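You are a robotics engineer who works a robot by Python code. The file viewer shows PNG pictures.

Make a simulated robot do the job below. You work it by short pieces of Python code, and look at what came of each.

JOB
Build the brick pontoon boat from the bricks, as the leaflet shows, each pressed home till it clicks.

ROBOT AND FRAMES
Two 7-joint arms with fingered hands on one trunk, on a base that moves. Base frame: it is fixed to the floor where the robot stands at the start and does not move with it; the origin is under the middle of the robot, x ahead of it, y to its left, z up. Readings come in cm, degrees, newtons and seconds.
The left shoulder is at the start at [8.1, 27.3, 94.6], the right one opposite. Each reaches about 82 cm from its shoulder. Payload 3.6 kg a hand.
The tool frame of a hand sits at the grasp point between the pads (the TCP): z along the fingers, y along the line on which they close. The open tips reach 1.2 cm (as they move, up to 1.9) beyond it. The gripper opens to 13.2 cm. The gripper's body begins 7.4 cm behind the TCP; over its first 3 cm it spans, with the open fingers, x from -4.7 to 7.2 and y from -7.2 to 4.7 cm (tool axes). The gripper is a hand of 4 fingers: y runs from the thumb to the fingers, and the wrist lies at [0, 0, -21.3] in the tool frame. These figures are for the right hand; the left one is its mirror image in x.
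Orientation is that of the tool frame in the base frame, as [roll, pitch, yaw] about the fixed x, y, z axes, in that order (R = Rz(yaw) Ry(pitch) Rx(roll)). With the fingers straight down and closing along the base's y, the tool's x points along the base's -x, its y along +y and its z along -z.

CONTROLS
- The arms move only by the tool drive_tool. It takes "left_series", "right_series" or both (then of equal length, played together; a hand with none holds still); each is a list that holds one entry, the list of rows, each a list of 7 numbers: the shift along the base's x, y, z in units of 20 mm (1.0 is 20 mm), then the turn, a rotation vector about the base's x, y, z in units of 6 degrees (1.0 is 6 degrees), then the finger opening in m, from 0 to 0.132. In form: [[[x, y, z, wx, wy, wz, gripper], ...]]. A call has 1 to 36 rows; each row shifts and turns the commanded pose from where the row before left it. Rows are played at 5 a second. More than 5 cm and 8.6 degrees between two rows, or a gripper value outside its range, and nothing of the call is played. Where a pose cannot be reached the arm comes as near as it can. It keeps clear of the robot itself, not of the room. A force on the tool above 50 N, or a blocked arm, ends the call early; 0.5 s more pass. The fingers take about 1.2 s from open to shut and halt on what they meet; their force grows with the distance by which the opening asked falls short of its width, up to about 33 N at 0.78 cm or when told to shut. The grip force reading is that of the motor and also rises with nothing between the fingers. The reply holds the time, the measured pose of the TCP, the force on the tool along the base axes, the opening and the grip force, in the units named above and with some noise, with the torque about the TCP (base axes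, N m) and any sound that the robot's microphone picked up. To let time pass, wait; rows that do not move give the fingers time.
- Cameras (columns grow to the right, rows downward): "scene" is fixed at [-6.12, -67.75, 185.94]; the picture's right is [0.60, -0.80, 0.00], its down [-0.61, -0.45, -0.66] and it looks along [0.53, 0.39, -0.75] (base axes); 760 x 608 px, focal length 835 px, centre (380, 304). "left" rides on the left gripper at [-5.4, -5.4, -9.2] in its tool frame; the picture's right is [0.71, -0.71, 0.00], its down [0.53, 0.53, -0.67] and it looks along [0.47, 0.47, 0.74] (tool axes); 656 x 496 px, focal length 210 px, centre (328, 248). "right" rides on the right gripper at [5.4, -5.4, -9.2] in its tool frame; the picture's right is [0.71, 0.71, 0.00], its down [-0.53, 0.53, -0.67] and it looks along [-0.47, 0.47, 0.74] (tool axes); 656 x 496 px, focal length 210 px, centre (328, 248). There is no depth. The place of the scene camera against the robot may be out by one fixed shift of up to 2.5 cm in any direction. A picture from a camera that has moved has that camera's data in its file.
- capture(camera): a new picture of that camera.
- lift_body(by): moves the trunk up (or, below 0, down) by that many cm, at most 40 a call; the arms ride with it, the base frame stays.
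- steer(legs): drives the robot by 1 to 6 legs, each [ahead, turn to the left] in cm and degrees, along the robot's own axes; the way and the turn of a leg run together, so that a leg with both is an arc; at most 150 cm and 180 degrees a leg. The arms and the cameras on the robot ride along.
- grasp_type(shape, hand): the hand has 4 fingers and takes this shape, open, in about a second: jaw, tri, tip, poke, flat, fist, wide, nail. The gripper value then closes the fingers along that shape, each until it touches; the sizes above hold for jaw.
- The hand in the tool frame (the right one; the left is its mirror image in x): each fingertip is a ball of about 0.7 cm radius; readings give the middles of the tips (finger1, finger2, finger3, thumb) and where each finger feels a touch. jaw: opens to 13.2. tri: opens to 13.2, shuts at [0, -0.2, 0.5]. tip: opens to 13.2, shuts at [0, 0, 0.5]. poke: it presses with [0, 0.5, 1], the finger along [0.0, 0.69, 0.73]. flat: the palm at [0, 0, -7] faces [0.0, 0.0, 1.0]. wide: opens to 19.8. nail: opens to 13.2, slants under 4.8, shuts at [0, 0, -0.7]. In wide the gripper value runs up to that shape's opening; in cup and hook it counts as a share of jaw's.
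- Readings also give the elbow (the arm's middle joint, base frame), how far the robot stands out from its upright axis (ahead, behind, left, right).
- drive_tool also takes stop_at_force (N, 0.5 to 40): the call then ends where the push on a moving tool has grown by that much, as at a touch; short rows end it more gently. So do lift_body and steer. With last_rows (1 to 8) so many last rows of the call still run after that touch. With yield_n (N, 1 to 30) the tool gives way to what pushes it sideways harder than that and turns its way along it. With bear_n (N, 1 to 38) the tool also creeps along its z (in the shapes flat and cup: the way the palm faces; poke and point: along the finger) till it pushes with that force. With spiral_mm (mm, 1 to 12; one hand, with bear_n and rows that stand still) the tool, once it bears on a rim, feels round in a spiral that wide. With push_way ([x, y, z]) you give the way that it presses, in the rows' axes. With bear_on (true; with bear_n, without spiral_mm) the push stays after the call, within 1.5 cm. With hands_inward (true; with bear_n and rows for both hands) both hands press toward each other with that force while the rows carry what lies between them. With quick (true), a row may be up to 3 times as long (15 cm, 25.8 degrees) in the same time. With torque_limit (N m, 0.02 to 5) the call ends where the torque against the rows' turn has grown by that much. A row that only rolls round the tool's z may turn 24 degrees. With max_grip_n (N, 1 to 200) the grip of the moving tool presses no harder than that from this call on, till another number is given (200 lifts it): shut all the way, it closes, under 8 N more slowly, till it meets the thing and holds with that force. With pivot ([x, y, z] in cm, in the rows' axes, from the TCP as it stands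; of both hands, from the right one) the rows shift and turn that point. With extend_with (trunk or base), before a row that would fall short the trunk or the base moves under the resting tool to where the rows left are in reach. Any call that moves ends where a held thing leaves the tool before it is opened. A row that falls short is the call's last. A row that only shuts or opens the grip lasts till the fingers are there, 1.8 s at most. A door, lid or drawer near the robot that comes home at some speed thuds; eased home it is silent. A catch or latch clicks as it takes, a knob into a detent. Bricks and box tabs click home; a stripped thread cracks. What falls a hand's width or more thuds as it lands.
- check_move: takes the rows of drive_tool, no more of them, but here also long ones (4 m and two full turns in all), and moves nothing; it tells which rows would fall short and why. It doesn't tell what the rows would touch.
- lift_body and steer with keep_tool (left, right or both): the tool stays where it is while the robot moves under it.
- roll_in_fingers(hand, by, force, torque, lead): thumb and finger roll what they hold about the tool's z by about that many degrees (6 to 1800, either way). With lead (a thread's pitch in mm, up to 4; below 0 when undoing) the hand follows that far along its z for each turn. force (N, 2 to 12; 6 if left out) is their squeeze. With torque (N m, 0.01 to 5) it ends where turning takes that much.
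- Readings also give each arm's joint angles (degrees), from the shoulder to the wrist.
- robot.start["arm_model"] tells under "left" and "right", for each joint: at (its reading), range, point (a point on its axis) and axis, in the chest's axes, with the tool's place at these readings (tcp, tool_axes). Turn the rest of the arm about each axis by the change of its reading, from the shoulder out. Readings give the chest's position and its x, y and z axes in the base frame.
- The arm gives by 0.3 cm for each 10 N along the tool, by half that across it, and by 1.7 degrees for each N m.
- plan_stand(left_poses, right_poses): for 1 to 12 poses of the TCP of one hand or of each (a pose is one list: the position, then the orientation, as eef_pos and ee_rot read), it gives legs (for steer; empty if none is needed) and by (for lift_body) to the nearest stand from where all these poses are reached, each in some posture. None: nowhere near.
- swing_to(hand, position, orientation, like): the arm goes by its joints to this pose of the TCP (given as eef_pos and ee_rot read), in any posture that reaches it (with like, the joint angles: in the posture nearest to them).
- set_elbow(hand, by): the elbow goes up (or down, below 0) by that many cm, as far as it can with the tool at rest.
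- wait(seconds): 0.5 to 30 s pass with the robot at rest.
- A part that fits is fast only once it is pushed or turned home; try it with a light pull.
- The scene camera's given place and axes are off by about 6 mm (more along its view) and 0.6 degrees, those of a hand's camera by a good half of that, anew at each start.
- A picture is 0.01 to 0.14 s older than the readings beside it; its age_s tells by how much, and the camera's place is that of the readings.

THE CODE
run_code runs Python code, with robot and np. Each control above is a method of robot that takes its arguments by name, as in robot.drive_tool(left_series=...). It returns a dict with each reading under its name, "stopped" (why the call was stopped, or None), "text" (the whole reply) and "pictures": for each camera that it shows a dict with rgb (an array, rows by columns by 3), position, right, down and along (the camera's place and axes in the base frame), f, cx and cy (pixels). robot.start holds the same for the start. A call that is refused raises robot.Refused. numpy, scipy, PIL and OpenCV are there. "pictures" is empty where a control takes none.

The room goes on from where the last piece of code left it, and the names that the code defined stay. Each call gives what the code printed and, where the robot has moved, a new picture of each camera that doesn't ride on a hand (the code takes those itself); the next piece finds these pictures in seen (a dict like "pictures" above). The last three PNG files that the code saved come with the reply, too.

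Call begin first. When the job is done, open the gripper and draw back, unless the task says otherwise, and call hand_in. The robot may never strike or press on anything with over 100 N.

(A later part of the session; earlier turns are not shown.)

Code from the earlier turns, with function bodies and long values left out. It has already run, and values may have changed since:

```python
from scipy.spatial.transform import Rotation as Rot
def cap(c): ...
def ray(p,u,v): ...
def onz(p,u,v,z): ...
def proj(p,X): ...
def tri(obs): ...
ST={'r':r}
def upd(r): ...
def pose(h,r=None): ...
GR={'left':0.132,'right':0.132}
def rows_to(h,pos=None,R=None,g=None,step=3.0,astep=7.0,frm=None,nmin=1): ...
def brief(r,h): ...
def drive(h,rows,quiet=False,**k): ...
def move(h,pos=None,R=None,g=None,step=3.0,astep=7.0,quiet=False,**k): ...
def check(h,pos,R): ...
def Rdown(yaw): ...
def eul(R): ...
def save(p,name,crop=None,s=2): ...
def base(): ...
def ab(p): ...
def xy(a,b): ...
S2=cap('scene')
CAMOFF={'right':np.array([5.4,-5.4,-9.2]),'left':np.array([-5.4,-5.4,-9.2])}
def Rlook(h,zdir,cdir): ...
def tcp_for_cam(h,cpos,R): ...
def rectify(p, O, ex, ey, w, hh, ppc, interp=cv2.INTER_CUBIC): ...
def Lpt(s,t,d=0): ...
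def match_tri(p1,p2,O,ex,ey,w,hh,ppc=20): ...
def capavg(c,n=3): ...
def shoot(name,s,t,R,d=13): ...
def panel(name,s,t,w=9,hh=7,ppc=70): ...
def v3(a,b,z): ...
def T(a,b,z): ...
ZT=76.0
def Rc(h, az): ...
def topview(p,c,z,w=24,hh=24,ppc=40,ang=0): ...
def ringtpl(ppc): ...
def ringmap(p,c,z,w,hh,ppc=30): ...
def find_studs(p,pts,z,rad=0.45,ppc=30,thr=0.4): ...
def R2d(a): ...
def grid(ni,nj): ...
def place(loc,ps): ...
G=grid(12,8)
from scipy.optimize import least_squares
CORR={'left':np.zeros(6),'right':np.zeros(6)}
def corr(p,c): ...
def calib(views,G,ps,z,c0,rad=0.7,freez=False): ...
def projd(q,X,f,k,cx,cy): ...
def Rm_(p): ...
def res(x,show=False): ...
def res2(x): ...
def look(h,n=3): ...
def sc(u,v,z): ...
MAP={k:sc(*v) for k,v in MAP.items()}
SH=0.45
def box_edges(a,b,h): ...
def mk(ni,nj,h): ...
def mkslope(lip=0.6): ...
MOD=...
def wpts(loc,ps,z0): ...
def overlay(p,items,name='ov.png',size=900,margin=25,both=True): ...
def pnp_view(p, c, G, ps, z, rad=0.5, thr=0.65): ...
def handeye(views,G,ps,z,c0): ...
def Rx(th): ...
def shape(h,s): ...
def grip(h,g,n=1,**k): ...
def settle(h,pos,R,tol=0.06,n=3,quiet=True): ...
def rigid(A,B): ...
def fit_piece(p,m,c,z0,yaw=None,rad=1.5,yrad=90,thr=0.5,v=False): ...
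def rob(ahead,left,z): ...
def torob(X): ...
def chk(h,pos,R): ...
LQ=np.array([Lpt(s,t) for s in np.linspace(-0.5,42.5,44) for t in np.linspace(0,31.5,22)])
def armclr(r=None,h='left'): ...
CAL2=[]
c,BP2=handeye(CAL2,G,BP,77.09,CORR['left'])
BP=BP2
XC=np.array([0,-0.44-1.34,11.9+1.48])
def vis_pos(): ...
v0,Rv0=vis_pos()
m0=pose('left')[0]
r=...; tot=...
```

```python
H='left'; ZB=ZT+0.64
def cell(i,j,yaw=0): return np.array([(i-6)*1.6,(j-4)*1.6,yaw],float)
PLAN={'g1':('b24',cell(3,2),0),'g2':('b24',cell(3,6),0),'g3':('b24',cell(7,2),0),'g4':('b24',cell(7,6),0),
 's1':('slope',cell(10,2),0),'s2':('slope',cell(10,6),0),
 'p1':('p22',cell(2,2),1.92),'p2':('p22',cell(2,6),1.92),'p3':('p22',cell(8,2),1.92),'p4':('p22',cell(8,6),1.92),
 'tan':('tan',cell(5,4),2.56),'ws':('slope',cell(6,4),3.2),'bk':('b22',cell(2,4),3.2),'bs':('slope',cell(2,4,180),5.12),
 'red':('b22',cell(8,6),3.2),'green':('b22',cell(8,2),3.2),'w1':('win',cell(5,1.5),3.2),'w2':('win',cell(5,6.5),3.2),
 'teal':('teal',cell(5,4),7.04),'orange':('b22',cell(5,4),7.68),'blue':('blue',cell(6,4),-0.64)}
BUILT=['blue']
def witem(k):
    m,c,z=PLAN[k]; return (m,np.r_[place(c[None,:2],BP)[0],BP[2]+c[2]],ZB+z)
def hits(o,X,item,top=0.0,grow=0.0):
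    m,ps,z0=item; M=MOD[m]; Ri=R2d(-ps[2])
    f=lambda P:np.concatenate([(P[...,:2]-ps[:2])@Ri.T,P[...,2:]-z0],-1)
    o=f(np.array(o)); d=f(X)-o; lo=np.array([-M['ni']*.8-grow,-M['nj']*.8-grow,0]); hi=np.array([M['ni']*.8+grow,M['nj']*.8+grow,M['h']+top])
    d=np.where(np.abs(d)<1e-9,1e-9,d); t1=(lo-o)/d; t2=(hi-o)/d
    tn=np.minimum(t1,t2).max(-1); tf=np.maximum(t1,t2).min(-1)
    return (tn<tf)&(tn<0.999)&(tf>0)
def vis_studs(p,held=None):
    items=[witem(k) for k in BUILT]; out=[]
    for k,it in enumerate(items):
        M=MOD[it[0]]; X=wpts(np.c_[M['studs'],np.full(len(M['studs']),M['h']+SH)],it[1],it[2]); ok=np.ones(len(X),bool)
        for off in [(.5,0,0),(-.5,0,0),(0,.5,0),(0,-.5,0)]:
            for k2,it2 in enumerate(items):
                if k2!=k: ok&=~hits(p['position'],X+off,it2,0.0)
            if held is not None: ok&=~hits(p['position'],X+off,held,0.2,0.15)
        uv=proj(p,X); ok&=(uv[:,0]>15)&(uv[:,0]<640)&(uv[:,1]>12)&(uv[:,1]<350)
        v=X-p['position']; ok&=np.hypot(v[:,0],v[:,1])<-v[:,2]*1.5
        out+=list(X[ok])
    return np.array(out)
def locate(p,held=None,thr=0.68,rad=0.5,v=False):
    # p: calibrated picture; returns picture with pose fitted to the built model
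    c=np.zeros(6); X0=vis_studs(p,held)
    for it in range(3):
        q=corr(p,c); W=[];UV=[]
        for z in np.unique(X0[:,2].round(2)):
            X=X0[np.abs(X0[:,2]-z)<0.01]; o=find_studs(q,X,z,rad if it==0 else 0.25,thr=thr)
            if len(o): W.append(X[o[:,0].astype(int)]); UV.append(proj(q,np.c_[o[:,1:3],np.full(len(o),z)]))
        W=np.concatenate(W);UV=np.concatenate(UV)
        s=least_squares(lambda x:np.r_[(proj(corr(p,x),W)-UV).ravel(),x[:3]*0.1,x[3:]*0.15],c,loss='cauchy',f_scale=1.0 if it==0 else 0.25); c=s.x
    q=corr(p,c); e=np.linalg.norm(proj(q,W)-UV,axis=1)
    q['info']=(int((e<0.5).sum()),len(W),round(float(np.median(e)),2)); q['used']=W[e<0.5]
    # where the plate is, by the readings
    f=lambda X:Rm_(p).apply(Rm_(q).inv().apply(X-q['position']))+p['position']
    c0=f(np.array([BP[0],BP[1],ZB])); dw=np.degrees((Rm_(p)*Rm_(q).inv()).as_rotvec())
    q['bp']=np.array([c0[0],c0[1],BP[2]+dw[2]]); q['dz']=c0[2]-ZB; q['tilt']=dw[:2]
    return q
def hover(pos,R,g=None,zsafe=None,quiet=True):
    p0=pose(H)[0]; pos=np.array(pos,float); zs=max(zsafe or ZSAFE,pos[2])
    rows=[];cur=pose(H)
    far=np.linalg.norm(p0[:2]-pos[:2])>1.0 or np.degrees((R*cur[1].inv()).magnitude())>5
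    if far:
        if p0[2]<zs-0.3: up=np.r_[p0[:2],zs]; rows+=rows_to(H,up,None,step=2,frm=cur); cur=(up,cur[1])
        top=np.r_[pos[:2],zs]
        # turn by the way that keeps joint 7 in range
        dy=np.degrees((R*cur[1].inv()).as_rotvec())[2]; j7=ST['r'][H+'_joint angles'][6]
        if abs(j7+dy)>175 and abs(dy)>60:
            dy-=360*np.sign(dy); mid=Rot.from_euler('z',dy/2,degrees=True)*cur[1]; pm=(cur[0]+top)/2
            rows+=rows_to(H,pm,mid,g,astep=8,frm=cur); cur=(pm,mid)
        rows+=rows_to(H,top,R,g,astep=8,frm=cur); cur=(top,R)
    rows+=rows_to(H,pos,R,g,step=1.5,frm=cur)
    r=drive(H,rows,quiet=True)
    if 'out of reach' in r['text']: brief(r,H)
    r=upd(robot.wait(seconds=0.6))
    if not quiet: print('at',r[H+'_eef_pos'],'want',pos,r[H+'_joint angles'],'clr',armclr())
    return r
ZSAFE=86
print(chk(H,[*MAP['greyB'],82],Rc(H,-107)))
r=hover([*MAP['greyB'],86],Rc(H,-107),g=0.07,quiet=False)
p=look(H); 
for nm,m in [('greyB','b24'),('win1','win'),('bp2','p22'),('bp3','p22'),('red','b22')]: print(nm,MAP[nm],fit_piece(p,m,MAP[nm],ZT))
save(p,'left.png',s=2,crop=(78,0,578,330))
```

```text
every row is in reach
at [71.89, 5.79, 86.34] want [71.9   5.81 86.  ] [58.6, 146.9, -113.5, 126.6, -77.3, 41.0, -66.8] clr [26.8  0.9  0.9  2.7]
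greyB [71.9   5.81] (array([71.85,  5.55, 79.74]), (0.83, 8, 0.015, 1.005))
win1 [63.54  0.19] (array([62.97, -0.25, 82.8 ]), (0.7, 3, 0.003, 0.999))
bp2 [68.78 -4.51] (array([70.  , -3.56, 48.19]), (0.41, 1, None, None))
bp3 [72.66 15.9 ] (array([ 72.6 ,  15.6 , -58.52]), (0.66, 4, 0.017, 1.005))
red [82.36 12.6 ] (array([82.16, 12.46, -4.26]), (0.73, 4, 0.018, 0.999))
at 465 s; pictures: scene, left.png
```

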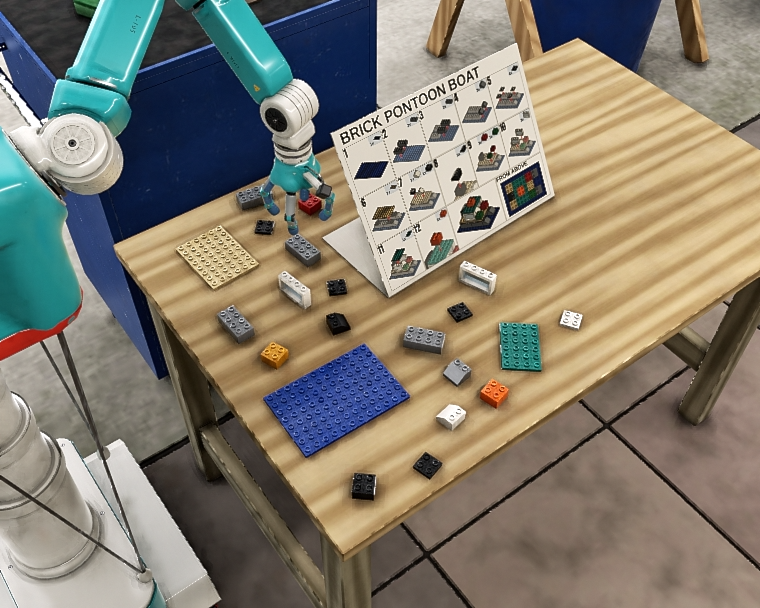

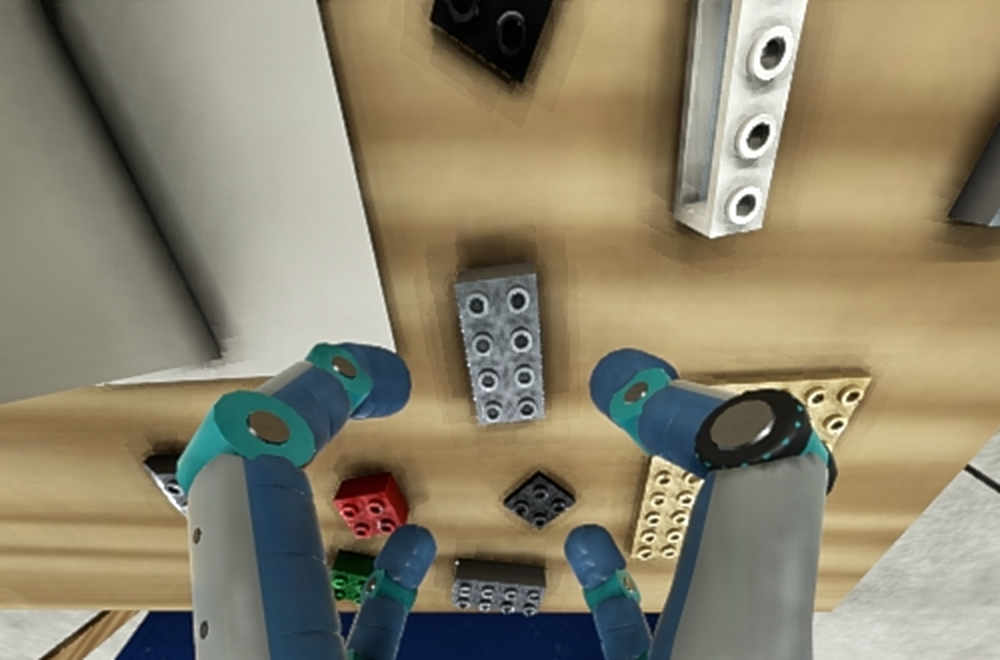

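```python
POS={'greyB':np.array([71.85,5.55,79.74]),'bp3':np.array([72.6,15.6,-58.52]),'red':np.array([82.16,12.46,-4.26]),'win1':np.array([62.97,-0.25,82.8])}
LQ=np.array([Lpt(s,t) for s in np.linspace(-0.6,42.5,44) for t in np.linspace(0,31.2,22)])
r=move(H,T(19,48,87),None,step=1.5); print(armclr())
def goto_b(b,keep=None):
    d=ab(base())[1]-b
    k={'keep_tool':keep} if keep else {}
    r=upd(robot.steer(legs=[[float(d),0]],**k)); print('base',r['stopped'],ab(base()),base()[2],'tcp',ab(r[H+'_eef_pos']),r[H+'_joint angles'],armclr())
    return r
r=goto_b(74,keep='left')
S3=cap('scene'); print(np.abs(S3['rgb'][60:200,420:550].astype(int)-S2['rgb'][60:200,420:550]).mean())
```

```text
left t=466.3 pos=[63.2, 5.89, 86.75] rot=[-179.8, -0.1, 117.8] F=[0.7, -0.6, -0.4] M=[0.01, 0.02, 0.01] w=6.93 gf=0.0 | left joints allow a turn about the tool's z of: [130.0, -210.0]
[27.4  8.2  8.6 11.1]
base None [-32.78  73.97] -106.5 tcp [18.94 47.92] [60.3, 117.7, -86.1, 126.1, -84.2, 57.2, -25.3] [25.4  8.4  8.7 11.3]
2.498186813186813
at 470 s; pictures: scene
```

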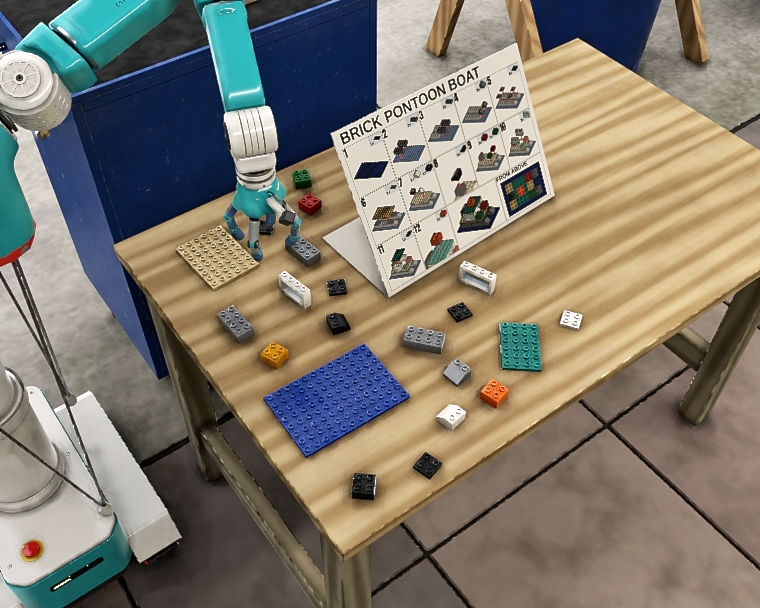

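```python
def near_az(a,ref,per): return a+per*np.round((ref-a)/per)
r=hover([*MAP['greyA'],86],Rc(H,-107),g=0.065,quiet=False)
p=look(H); ps,q=fit_piece(p,'b24',MAP['greyA'],ZT); print(ps,q)
az=near_az(ps[2],-107,180)
r=hover([*ps[:2],81.5],Rc(H,az),zsafe=84,quiet=False)
p=look(H); ps,q=fit_piece(p,'b24',ps[:2],ZT,yaw=az,yrad=10,rad=0.6); print(ps,q)
overlay(p,[('b24',ps,ZT)],margin=40)
```

```text
at [51.88, 3.42, 85.94] want [51.83  3.41 86.  ] [63.3, 99.5, -79.3, 129.3, -92.0, 65.8, -0.8] clr [15.9 12.7 18.9 22.1]
[51.54  3.15 75.8 ] (0.86, 8, 0.012, 1.001)
at [51.57, 3.15, 81.5] want [51.54  3.15 81.5 ] [58.7, 94.3, -81.4, 126.5, -98.9, 62.1, 5.1] clr [13.1 10.9 19.2 21.5]
[  51.6     3.2  -104.43] (0.83, 8, 0.018, 1.006)
at 474 s; pictures: scene, ov.png
```

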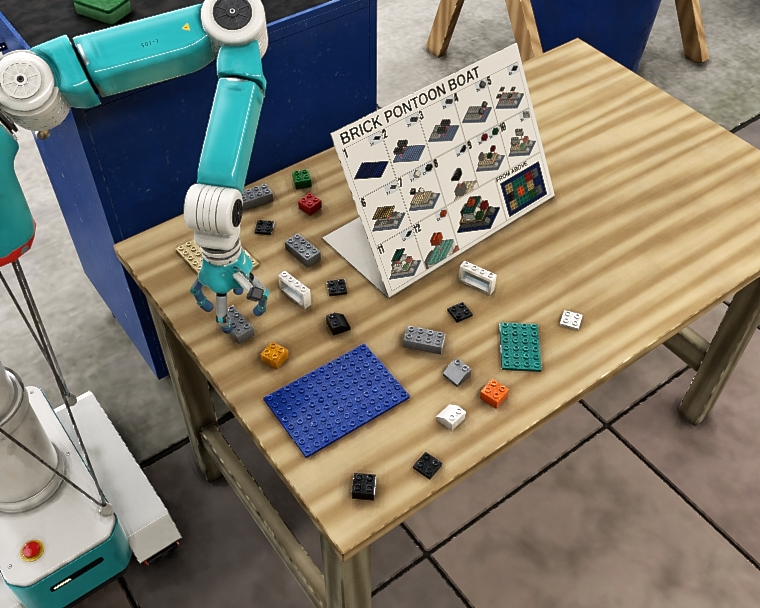

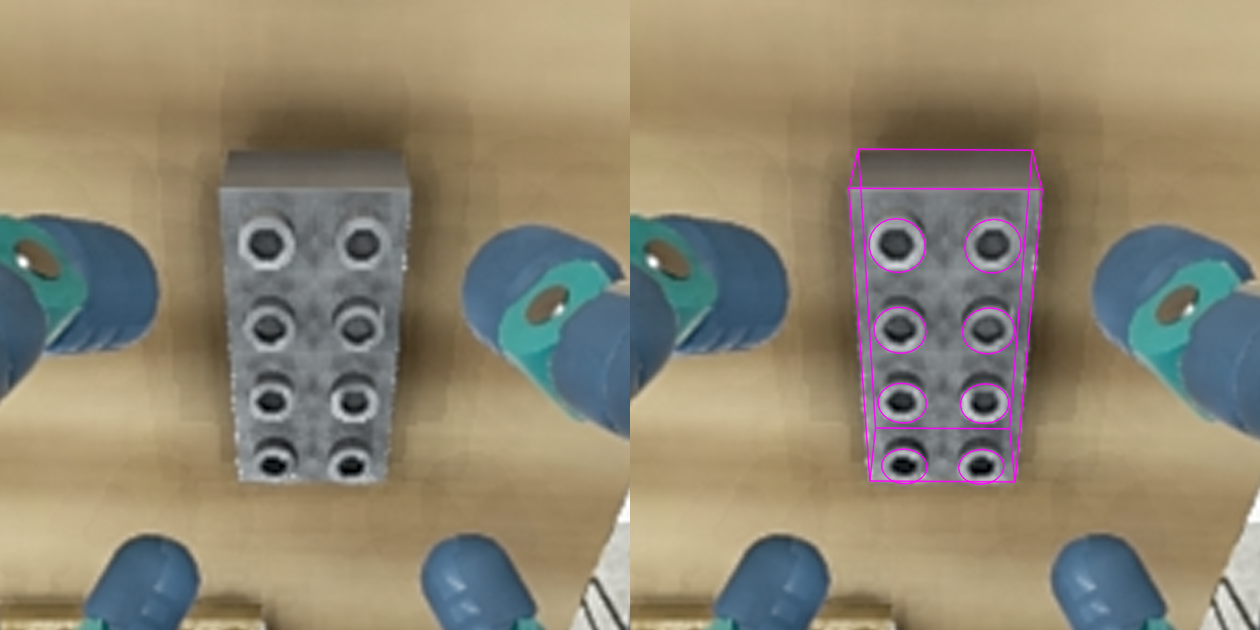

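```python
def cam_in_tool(h):
    sx=1 if h=='right' else -1
    al=np.array([-0.4729*sx,0.4729,0.7435]); ri=np.array([0.70711,0.70711*sx,0]); dn=np.cross(al,ri)
    return corr(dict(position=CAMOFF[h].copy(),right=ri,down=dn,along=al),CORR[h])
def tool_of(q,h='left'):
    c=cam_in_tool(h); R=Rm_(q)*Rm_(c).inv(); return q['position']-R.apply(c['position']),R
print(tool_of(p)[0],eul(tool_of(p)[1]),pose(H)[0],ST['r']['left_ee_rot'])
def rel(d=(0,0,0),w=(0,0,0),g=None,step=1.0,astep=4,quiet=True,extra=0,**k):
    d=np.array(d,float);w=np.array(w,float); n=int(max(1,np.ceil(np.linalg.norm(d)/step),np.ceil(np.linalg.norm(w)/astep)))
    g=GR[H] if g is None else g
    return drive(H,[[*(d/n/2),*(w/n/6),g]]*n+[[0]*6+[g]]*extra,quiet=quiet,**k)
def brief(r,h):
    s=f"t={r['time_s']} pos={r[h+'_eef_pos']} rot={r[h+'_ee_rot']} F={r.get(h+'_mean force') or r[h+'_contact_force']} M={r[h+'_moment']} w={r[h+'_grip_width']} gf={r[h+'_finger_force']}"
    known=('time_s','left_','right_','trunk travel','robot x','stands out','chest ','left joints','right joints')
    ex=[l.replace('the commanded pose now lies on the row\'s line, as far along as the tool got','') for l in r['text'].split('\n') if not l.startswith(known)]
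    print(s,'|',' / '.join(ex))
def goto_vis(p,pos,R,**k):
    t,Rt=tool_of(p); return rel(np.array(pos)-t,np.degrees((R*Rt.inv()).as_rotvec()),**k)
def fit_z(p,m,c,z0,yaw,rad=0.6,yrad=8,thr=0.5):
    # fit including height, from the studs' spacing
    for it in range(3):
        ps,q=fit_piece(p,m,c,z0,yaw=yaw,rad=rad,yrad=yrad,thr=thr)
        if q[3] is None: break
        o=find_studs(p,place(MOD[m]['studs'],ps),z0+MOD[m]['h']+SH,0.2,thr=thr); A=MOD[m]['studs'][o[:,0].astype(int)];B=o[:,1:3]
        scl=np.sqrt(((B-B.mean(0))**2).sum()/((A-A.mean(0))**2).sum()); hgt=p['position'][2]-(z0+MOD[m]['h']+SH)
        z0+=hgt*(1-1/scl); c=p['position'][:2]+(ps[:2]-p['position'][:2])/scl; yaw=ps[2]; rad=0.25;yrad=3
    return ps,z0,q
r=goto_vis(p,[*ps[:2],77.95],Rc(H,ps[2]),step=0.6,stop_at_force=4,quiet=False)
r=grip(H,0.036,max_grip_n=25); r=upd(robot.wait(seconds=0.6)); print(r['left_fingertips'],r.get('left_touch'),r['left_finger_force'])
p=look(H); print(fit_z(p,'b24',ps[:2],ZT,ps[2]),tool_of(p)[0])
r=rel([0,0,4]); r=upd(robot.wait(seconds=0.5))
p=look(H); ps2,z0,q=fit_z(p,'b24',ps[:2],ZT+4,ps[2]); print(ps2,z0,q,tool_of(p)[0]); overlay(p,[('b24',ps2,z0)],margin=30)
```

```text
[51.6   3.11 81.61] [-179.95829347735125, 0.056982883885289784, 120.81253436185565] [51.57  3.15 81.5 ] [179.9, 0.1, 120.9]
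t=476.5 pos=[51.57, 3.2, 77.88] rot=[179.9, 0.1, 120.9] F=[0.1, 0.3, -0.9] M=[-0.04, 0.02, -0.04] w=6.43 gf=0.1 | 
t=477.6 pos=[51.56, 3.2, 77.88] rot=[179.9, 0.1, 120.9] F=[0.12, -0.01, 0.12] M=[0.03, -0.01, 0.01] w=4.59 gf=25.2 | 
[[-2.7, 0.03, 0.4], [0.0, 2.81, 0.34], [2.68, -0.01, 0.42], [0.0, -2.7, 0.41]] [[-2.63, -0.35, 0.81], [0.32, 2.53, 0.49], [2.42, 0.31, 0.62], [-0.18, -2.38, 0.4]] 24.5
(array([  51.64,    3.31, -104.  ]), np.float64(76.11363635754368), (0.83, 8, 0.022, 1.0)) [51.53  3.17 77.91]
[  51.67    3.22 -104.03] 80.15663695161942 (0.85, 8, 0.02, 1.0) [51.56  3.08 81.96]
at 480 s; pictures: scene, ov.png
```

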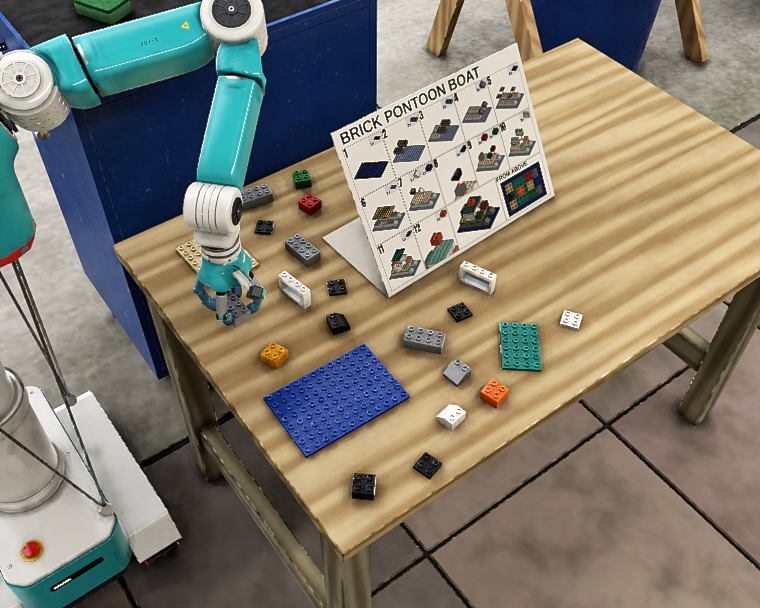

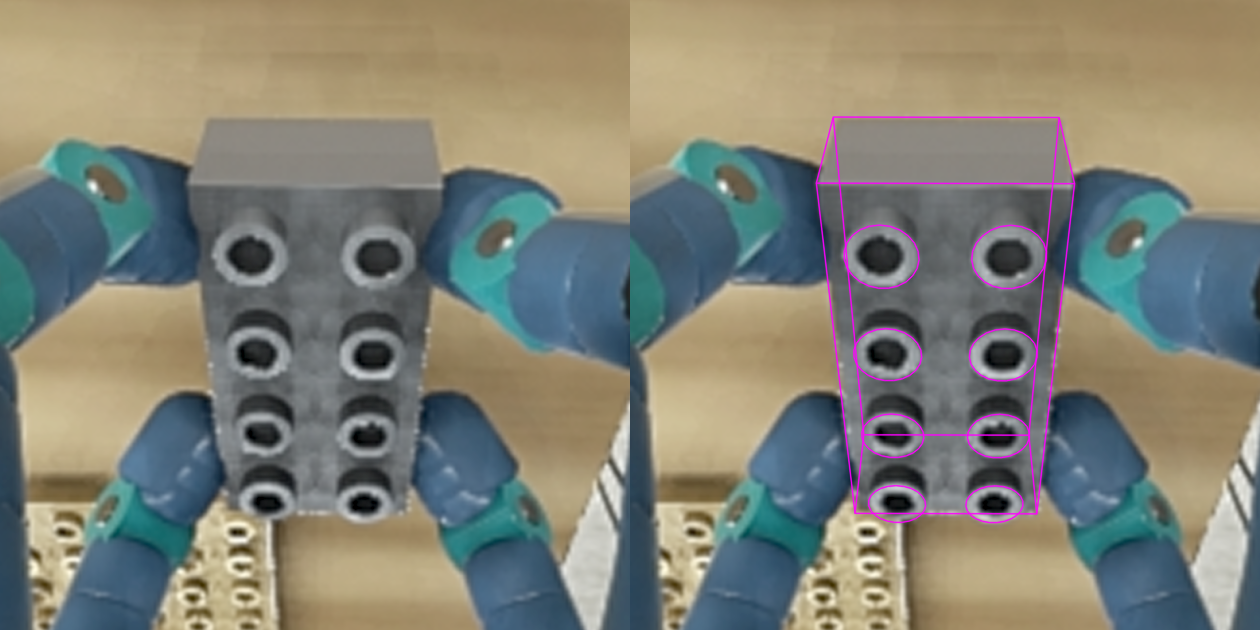

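```python
HELD={}
def set_held(p,m,ps,z0):
    t,Rt=tool_of(p); HELD.update(m=m,off=Rt.inv().apply(np.r_[ps[:2],z0]-t),dyaw=ps[2]-eul(Rt)[2])
def held_pred(q):
    t,Rt=tool_of(q); X=t+Rt.apply(HELD['off']); return (HELD['m'],np.r_[X[:2],eul(Rt)[2]+HELD['dyaw']],X[2])
def tool_for(key,dz,flip=0):
    m,ps,z0=witem(key); R=Rx(ps[2]+flip-HELD['dyaw']); return np.r_[ps[:2],z0+dz]-R.apply(HELD['off']),R
SYM={'b24':180,'b22':90,'p22':90,'tan':180,'teal':180,'win':180,'slope':360}
def measure(key,n=2,show=False,usez=False,rad=0.5,zfix=None,thr=0.68):
    global BP
    p=look(H,n); q=locate(p,held_pred(p),rad=rad,thr=thr); m,pp,zp=held_pred(q)
    psz,zz,qq=fit_z(q,m,pp[:2],zp,pp[2],rad=0.5,yrad=6)
    if usez: ps,z0=psz,zz
    else:
        z0=zp if zfix is None else zfix; ps,qq=fit_piece(q,m,pp[:2],z0,yaw=pp[2],rad=0.5,yrad=6)
    _,pt,zt=witem(key); e=R2d(-BP[2])@(ps[:2]-pt[:2]); ey=ps[2]-near_az(pt[2],ps[2],SYM[m])
    print(f"{key}: err x {e[0]:.3f} y {e[1]:.3f} yaw {ey:.2f} | above {z0-zt:.2f} (by scale {zz-zt:.2f}) | piece {qq} loc {q['info']} plate shift {q['bp']-BP} dz {q['dz']:.2f} tilt {q['tilt']}")
    if show: overlay(q,[(m,ps,z0),(m,pt,zt,(0,255,0))],margin=35)
    return dict(q=q,ps=ps,z0=z0,e=e,ey=ey,d=pt[:2]-ps[:2],h=z0-zt,hs=zz-zt)
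def correct(M,dz=0,gain=1.0):
    t,Rt=tool_of(M['q']); ey=M['ey'] if abs(M['ey'])>0.15 else 0
    arm=M['ps'][:2]-t[:2]; d=M['d']-(R2d(-ey)@arm-arm)
    rel([*(d*gain),dz],[0,0,-ey],step=0.5); upd(robot.wait(seconds=0.5))
set_held(p,'b24',ps2,z0); print(HELD)
r=rel([0,0,6],step=2)
r=goto_b(57)
if r['left_elbow'][2]<121: r=upd(robot.set_elbow(hand='left',by=123-r['left_elbow'][2])); print(r['left_elbow'],armclr())
tp,Rt=tool_for('g1',3.0); print(tp,eul(Rt))
r=hover(tp,Rt,quiet=False)
M=measure('g1',show=True)
```

```text
{'m': 'b24', 'off': array([0.07, 0.17, 1.81]), 'dyaw': np.float64(-224.95709560303897)}
base None [-32.78  56.76] -106.6 tcp [ 8.9  24.67] [66.1, 99.9, -78.0, 129.5, -89.4, 69.3, 2.1] [10.6 11.6 22.2 30.5]
[67.5, 1.45, 122.56] [13.8 14.7 22.3 30.5]
[ 45.08 -20.98  81.45] [179.99999999999997, 0.0, -153.38118092163435]
at [45.07, -20.99, 81.53] want [ 45.08 -20.98  81.45] [91.0, 82.2, -116.6, 109.1, -85.6, 52.3, 82.3] clr [16.  17.  23.7 23.1]
g1: err x 0.069 y -0.076 yaw -0.26 | above 3.08 (by scale 3.08) | piece (0.84, 8, 0.018, 1.0) loc (40, 40, 0.1) plate shift [0.01 0.02 0.08] dz 0.04 tilt [-0.09 -0.  ]
at 488 s; pictures: scene, ov.png
```

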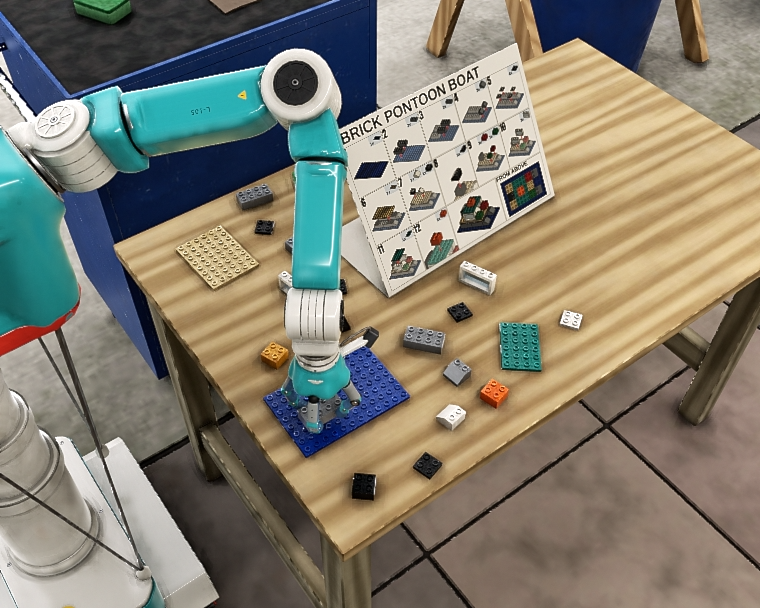

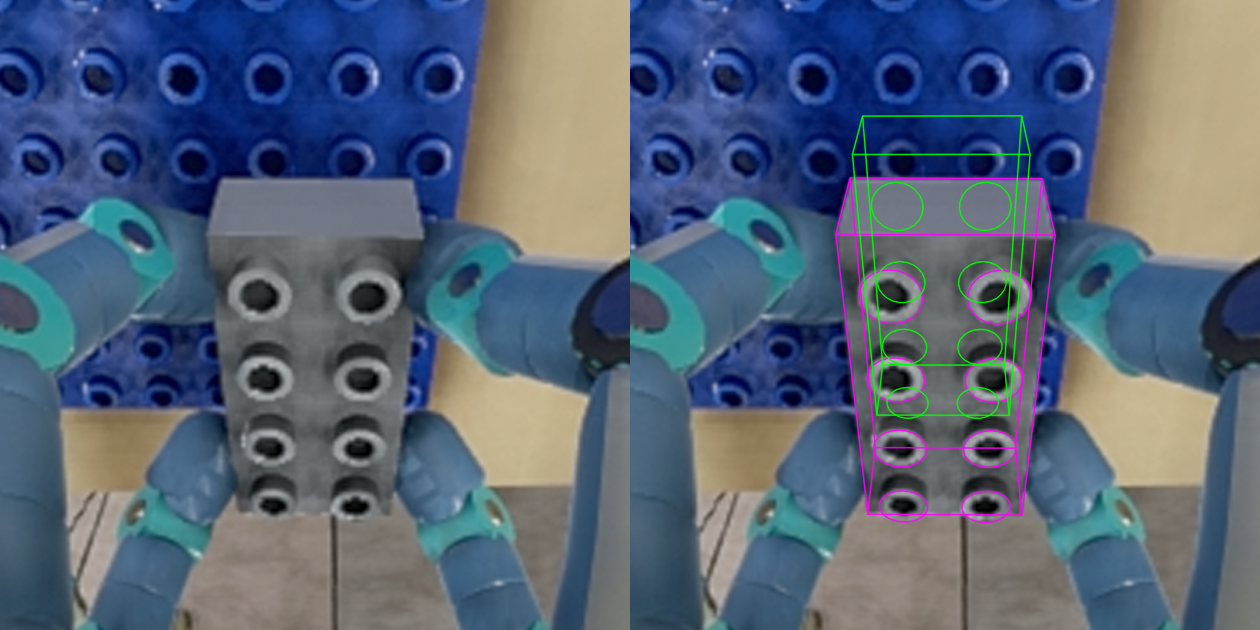

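```python
correct(M,dz=0.8-M['h'])
for i in range(3):
    M=measure('g1')
    if np.linalg.norm(M['e'])<0.045 and abs(M['ey'])<0.4: break
    correct(M)
r=rel([0,0,-(M['h']+0.1)],step=0.06,stop_at_force=3,quiet=False)
r=upd(robot.wait(seconds=0.5)); brief(r,H)
M=measure('g1',show=True)
```

```text
g1: err x -0.030 y 0.005 yaw -0.32 | above 0.78 (by scale 0.78) | piece (0.83, 8, 0.018, 1.0) loc (36, 37, 0.14) plate shift [ 0.    0.08 -0.  ] dz 0.02 tilt [-0.11 -0.06]
t=493.1 pos=[45.05, -20.91, 78.63] rot=[180.0, 0.1, -153.0] F=[-0.7, 0.1, 2.3] M=[0.03, 0.05, -0.03] w=4.49 gf=25.2 | stopped in row 11 (left hand): the force on the tool changed by as much as was asked; 
t=493.6 pos=[45.06, -20.92, 78.63] rot=[180.0, 0.1, -153.0] F=[-1.5, 0.0, 2.43] M=[-0.03, -0.01, 0.04] w=4.45 gf=24.8 | 
g1: err x -0.036 y 0.036 yaw -0.12 | above 0.28 (by scale 0.29) | piece (0.84, 8, 0.017, 1.0) loc (38, 38, 0.12) plate shift [0.07 0.15 0.26] dz -0.02 tilt [-0.11 -0.03]
at 494 s; pictures: scene, ov.png
```

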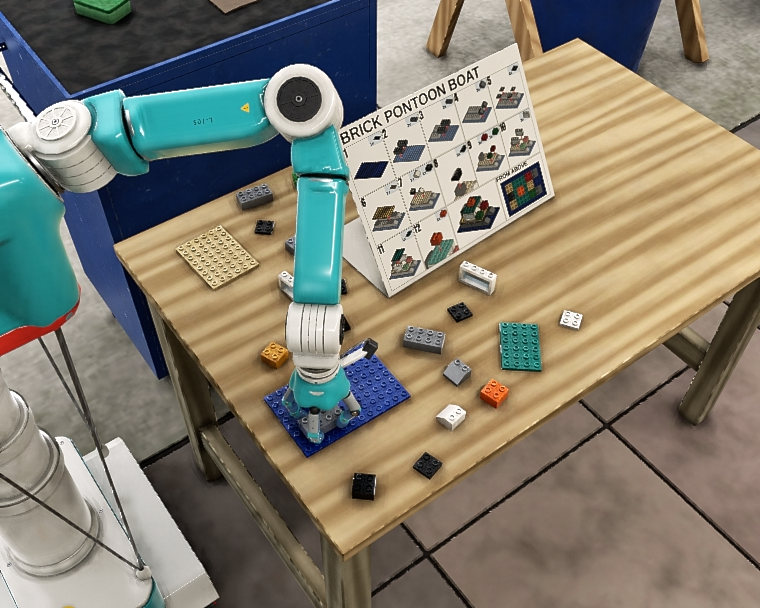

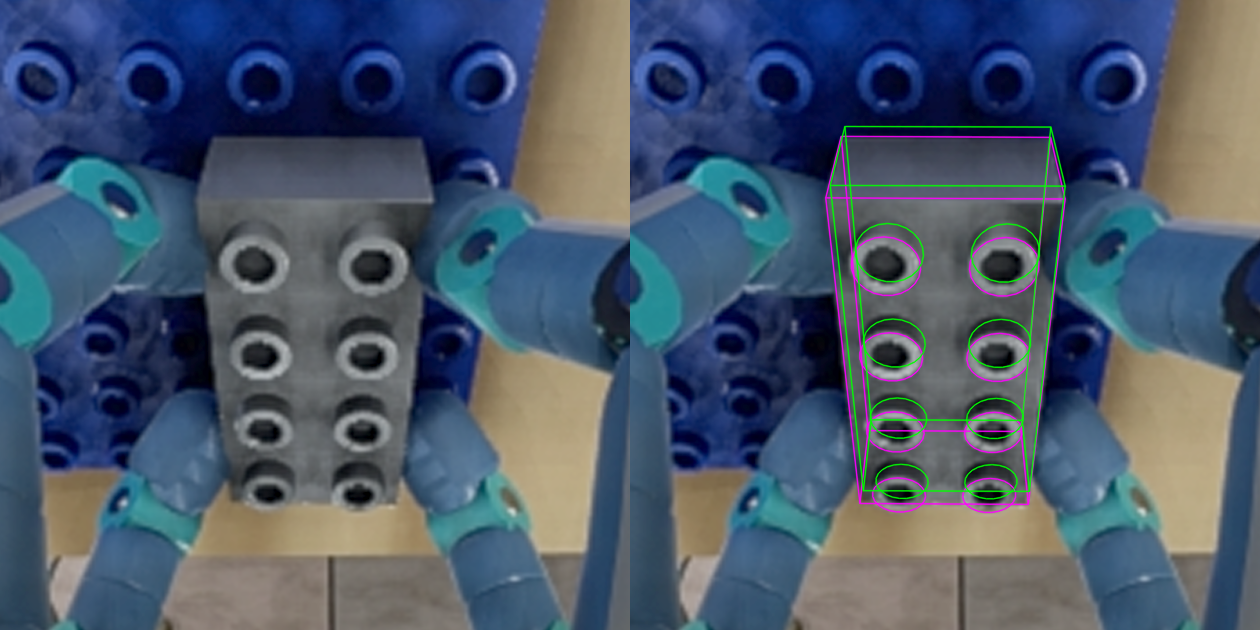

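```python
for i in range(8):
    r=rel([0,0,-0.12],extra=2); brief(r,H)
    f=r.get('left_mean force') or r['left_contact_force']
    if 'click' in r['text'] or f[2]>28: break
print(r['text'].split('\n')[-3:], [k for k in r if 'sound' in k])
M=measure('g1',show=True)
```

```text
t=494.7 pos=[45.06, -20.91, 78.63] rot=[180.0, 0.1, -153.0] F=[-1.38, -0.23, 2.41] M=[0.0, -0.02, 0.02] w=4.45 gf=25.7 | 
t=495.8 pos=[45.06, -20.91, 78.62] rot=[180.0, 0.2, -153.0] F=[0.94, -0.27, 5.24] M=[0.04, 0.0, 0.01] w=4.44 gf=24.5 | 
t=496.9 pos=[45.06, -20.91, 78.6] rot=[-179.9, 0.1, -153.0] F=[0.74, -0.45, 8.88] M=[0.03, -0.02, 0.02] w=4.47 gf=24.1 | 
t=498.0 pos=[45.05, -20.91, 78.58] rot=[-179.9, 0.2, -153.0] F=[2.39, 0.45, 11.29] M=[0.05, -0.05, -0.04] w=4.47 gf=24.8 | 
t=499.1 pos=[45.04, -20.94, 78.68] rot=[-179.8, 0.1, -153.1] F=[1.82, 0.45, 13.26] M=[0.02, 0.01, -0.03] w=4.48 gf=25.3 | 
t=500.2 pos=[45.03, -20.94, 78.66] rot=[-179.8, 0.2, -153.1] F=[3.0, 1.57, 15.27] M=[0.05, 0.01, 0.0] w=4.48 gf=24.6 | 
t=500.9 pos=[44.94, -20.91, 78.55] rot=[-179.8, 0.2, -153.1] F=[3.67, 2.27, 17.67] M=[0.07, -0.04, -0.04] w=4.59 gf=25.3 | 
t=501.6 pos=[45.05, -20.87, 78.39] rot=[-179.8, 0.2, -153.1] F=[3.58, 1.49, 15.51] M=[0.02, -0.01, -0.04] w=4.61 gf=25.2 | 
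['stands out: [45.9, 26.0, 61.2, 54.2]', 'chest position: [16.32, 28.79, 112.04]', 'chest axes: [[-0.2834, -0.9582, -0.0385], [0.9589, -0.2836, 0.0006], [-0.0115, -0.0368, 0.9993]]'] []
g1: err x -0.092 y 0.050 yaw -0.25 | above -0.03 (by scale -0.02) | piece (0.83, 8, 0.025, 1.001) loc (38, 38, 0.13) plate shift [0.11 0.17 0.27] dz 0.05 tilt [-0.05 -0.07]
at 502 s; pictures: scene, ov.png
```

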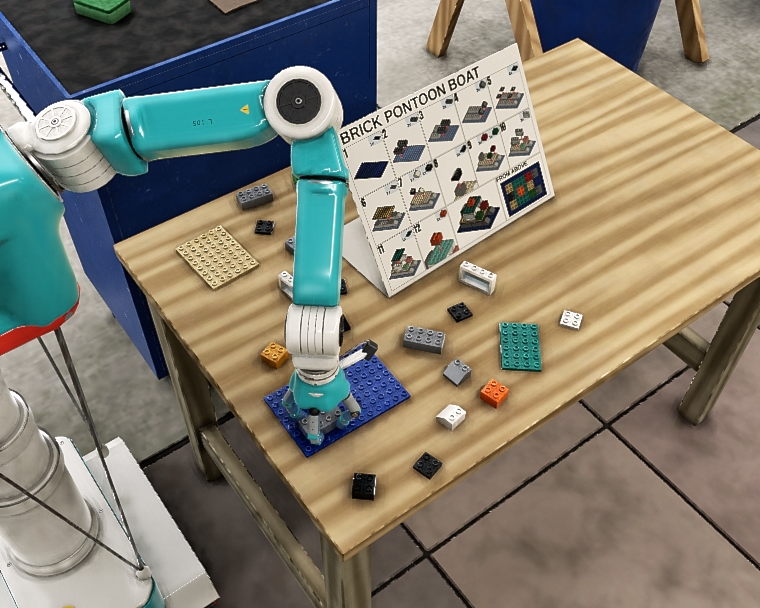

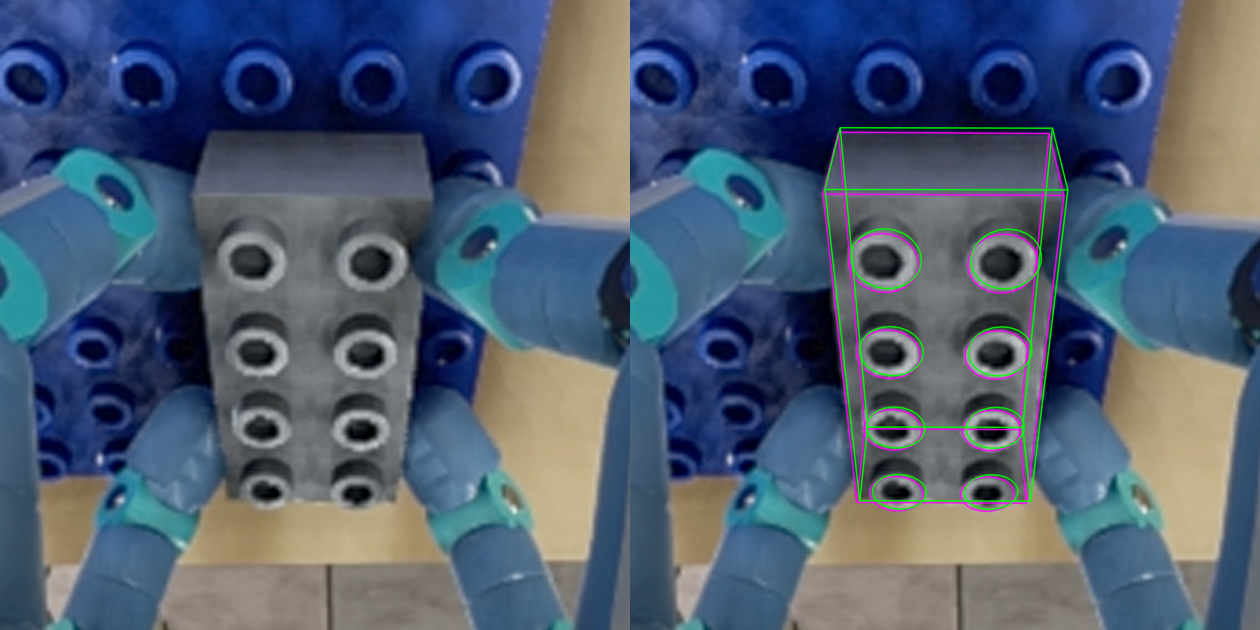

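```python
SOUNDS=[]
_known=('time_s','left_','right_','trunk travel','robot x','stands out','chest ','left joints','right joints','taken','stopped in')
def _log(r):
    for l in r['text'].split('\n'):
        if any(w in l.lower() for w in ['click','thud','sound','heard','crack']): SOUNDS.append((r.get('time_s'),l)); print('   SOUND:',l)
    return r
def upd(r):
    _log(r)
    if 'left_eef_pos' in r: ST['r']=r
    return r
def cap(c):
    r=_log(robot.capture(camera=c)); return r['pictures'][c]
r=upd(robot.wait(seconds=1)); print(r['text'])
for i in range(4):
    r=rel([0,0,-0.12],extra=2); brief(r,H)
    f=r.get('left_mean force') or r['left_contact_force']
    if SOUNDS or f[2]>28: break
r=upd(robot.wait(seconds=1)); brief(r,H)
M=measure('g1')
```

```text
time_s: 502.6
left_eef_pos: [45.05, -20.87, 78.39]
left_ee_rot: [-179.8, 0.1, -153.1]
left_contact_force: [2.0, 1.7, 16.0]
left_mean force: [3.37, 1.47, 16.24]
left_moment: [0.02, -0.03, -0.03]
left_grip_width: 4.61
left_finger_force: 24.9
left_shape: jaw
left_fingertips: [[-2.7, 0.03, 0.4], [0.1, 2.69, 0.43], [2.68, -0.01, 0.42], [0.0, -2.7, 0.41]]
left_touch: [[-2.67, -0.29, 0.91], [0.34, 2.48, 0.58], [2.47, 0.31, 0.7], [-0.15, -2.44, 0.38]]
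left_joint angles: [86.7, 79.1, -116.9, 106.7, -88.1, 48.6, 84.2]
left_elbow: [61.8, -6.68, 118.95]
right_eef_pos: [-14.55, 1.24, 111.75]
right_ee_rot: [179.9, 0.0, -131.6]
right_contact_force: [1.0, 0.1, -0.4]
right_mean force: [-0.02, -0.09, 0.17]
right_moment: [-0.04, -0.02, -0.03]
right_grip_width: 3.03
right_finger_force: 0.0
right_shape: jaw
right_fingertips: [[2.11, 0.0, 0.51], [-0.11, 2.23, 0.46], [-2.22, -0.02, 0.43], [0.01, -2.3, 0.47]]
right_joint angles: [91.3, 63.7, -47.1, 115.6, -64.8, 110.9, 13.9]
right_elbow: [-36.76, 15.94, 121.77]
trunk travel left (down, up): [-39.8, 27.8]
robot x, y, heading: [16.09, 29.33, -106.6]
stands out: [45.9, 26.0, 61.2, 54.2]
chest position: [16.32, 28.79, 112.04]
chest axes: [[-0.2834, -0.9582, -0.0385], [0.9589, -0.2836, 0.0006], [-0.0115, -0.0368, 0.9993]]
t=503.3 pos=[45.05, -20.87, 78.39] rot=[-179.9, 0.1, -153.1] F=[2.46, 3.65, 18.58] M=[0.08, -0.01, -0.03] w=4.61 gf=25.0 | 
t=504.0 pos=[45.04, -20.88, 78.37] rot=[179.9, 0.1, -153.1] F=[3.59, 3.04, 20.14] M=[0.18, 0.0, -0.06] w=4.6 gf=25.0 | 
t=504.7 pos=[45.04, -20.88, 78.36] rot=[-180.0, 0.0, -153.1] F=[3.95, 1.05, 22.19] M=[0.15, 0.05, -0.01] w=4.6 gf=24.9 | 
t=505.4 pos=[44.99, -20.79, 78.35] rot=[179.9, 0.1, -153.1] F=[3.49, 0.95, 24.34] M=[0.2, 0.01, -0.07] w=4.62 gf=25.0 | 
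t=506.4 pos=[44.98, -20.79, 78.35] rot=[179.9, 0.1, -153.1] F=[3.48, 0.8, 24.38] M=[0.25, 0.01, -0.09] w=4.62 gf=25.2 | 
g1: err x -0.105 y 0.039 yaw -0.13 | above -0.10 (by scale 0.01) | piece (0.82, 8, 0.043, 1.012) loc (37, 38, 0.16) plate shift [ 0.07 -0.03  0.3 ] dz 0.09 tilt [-0.06 -0.03]
at 506 s; pictures: scene
```

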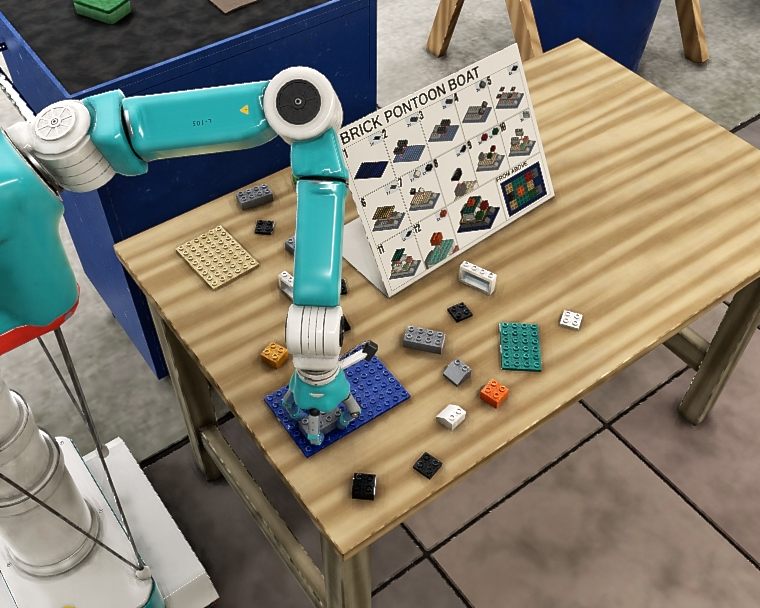

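```python
def fit6(q,m,ps,z0,thr=0.5):
    Mo=MOD[m]; z=z0+Mo['h']+SH; o=find_studs(q,place(Mo['studs'],ps),z,0.35,thr=thr)
    A=np.c_[Mo['studs'][o[:,0].astype(int)],np.full(len(o),Mo['h']+SH)]; uv=proj(q,np.c_[o[:,1:3],np.full(len(o),z)])
    R0=Rot.from_euler('z',ps[2],degrees=True)
    f=lambda x:np.r_[(proj(q,R0.apply(Rot.from_rotvec(np.radians(x[3:])).apply(A)+x[:3])+[ps[0],ps[1],z0])-uv).ravel(),x[3:5]*0.01]
    s=least_squares(f,np.zeros(6),loss='soft_l1',f_scale=0.3)
    return s.x,len(o),np.std(s.fun)
def seat(key,q=None,show=False):
    if q is None:
        p=look(H,3); q=locate(p,None if key in BUILT else witem(key))
    m,ps,z0=witem(key); x,n,e=fit6(q,m,ps,z0)
    psz,zz,qq=fit_z(q,m,ps[:2],z0,ps[2],rad=0.4,yrad=4); pl,_=fit_piece(q,m,ps[:2],z0,yaw=ps[2],rad=0.4,yrad=4)
    print(f"seat {key}: 6dof d={x[:3].round(3).tolist()} rot={x[3:].round(2).tolist()} n={n} e={e:.2f} | level: d={(R2d(-BP[2])@(psz[:2]-ps[:2])).round(3).tolist()} dz={zz-z0:.3f} | at z0: d={(R2d(-BP[2])@(pl[:2]-ps[:2])).round(3).tolist()} yaw {pl[2]-near_az(ps[2],pl[2],90):.2f} | loc {q['info']} shift {q['bp']-BP}")
    if show: overlay(q,[(m,ps,z0,(0,255,0))],margin=35)
    return q
seat('g1',M['q'])
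r=rel([0,0,1.0],step=0.25,quiet=False)
r=grip(H,0.062)
r=rel([0,0,2.5],step=0.8); r=upd(robot.wait(seconds=0.5))
q=seat('g1',show=True)
```

```text
seat g1: 6dof d=[-0.001, -0.002, 0.012] rot=[-1.03, -0.02, 0.03] n=8 e=0.06 | level: d=[-0.005, 0.039] dz=0.008 | at z0: d=[-0.012, 0.039] yaw -0.13 | loc (37, 38, 0.16) shift [ 0.07 -0.03  0.3 ]
t=507.5 pos=[45.0, -20.76, 78.38] rot=[179.8, 0.2, -153.1] F=[-0.4, -1.0, 1.7] M=[0.04, 0.02, 0.02] w=4.61 gf=24.8 | 
t=509.0 pos=[44.97, -20.75, 78.36] rot=[179.8, 0.1, -153.1] F=[-0.12, -0.56, 1.94] M=[-0.02, 0.06, -0.01] w=6.33 gf=0.1 | 
seat g1: 6dof d=[0.01, 0.001, 0.021] rot=[-0.98, -0.14, 0.04] n=8 e=0.05 | level: d=[-0.011, 0.041] dz=-0.000 | at z0: d=[-0.011, 0.041] yaw -0.08 | loc (39, 40, 0.11) shift [-0.01  0.11  0.33]
at 511 s; pictures: scene, ov.png
```

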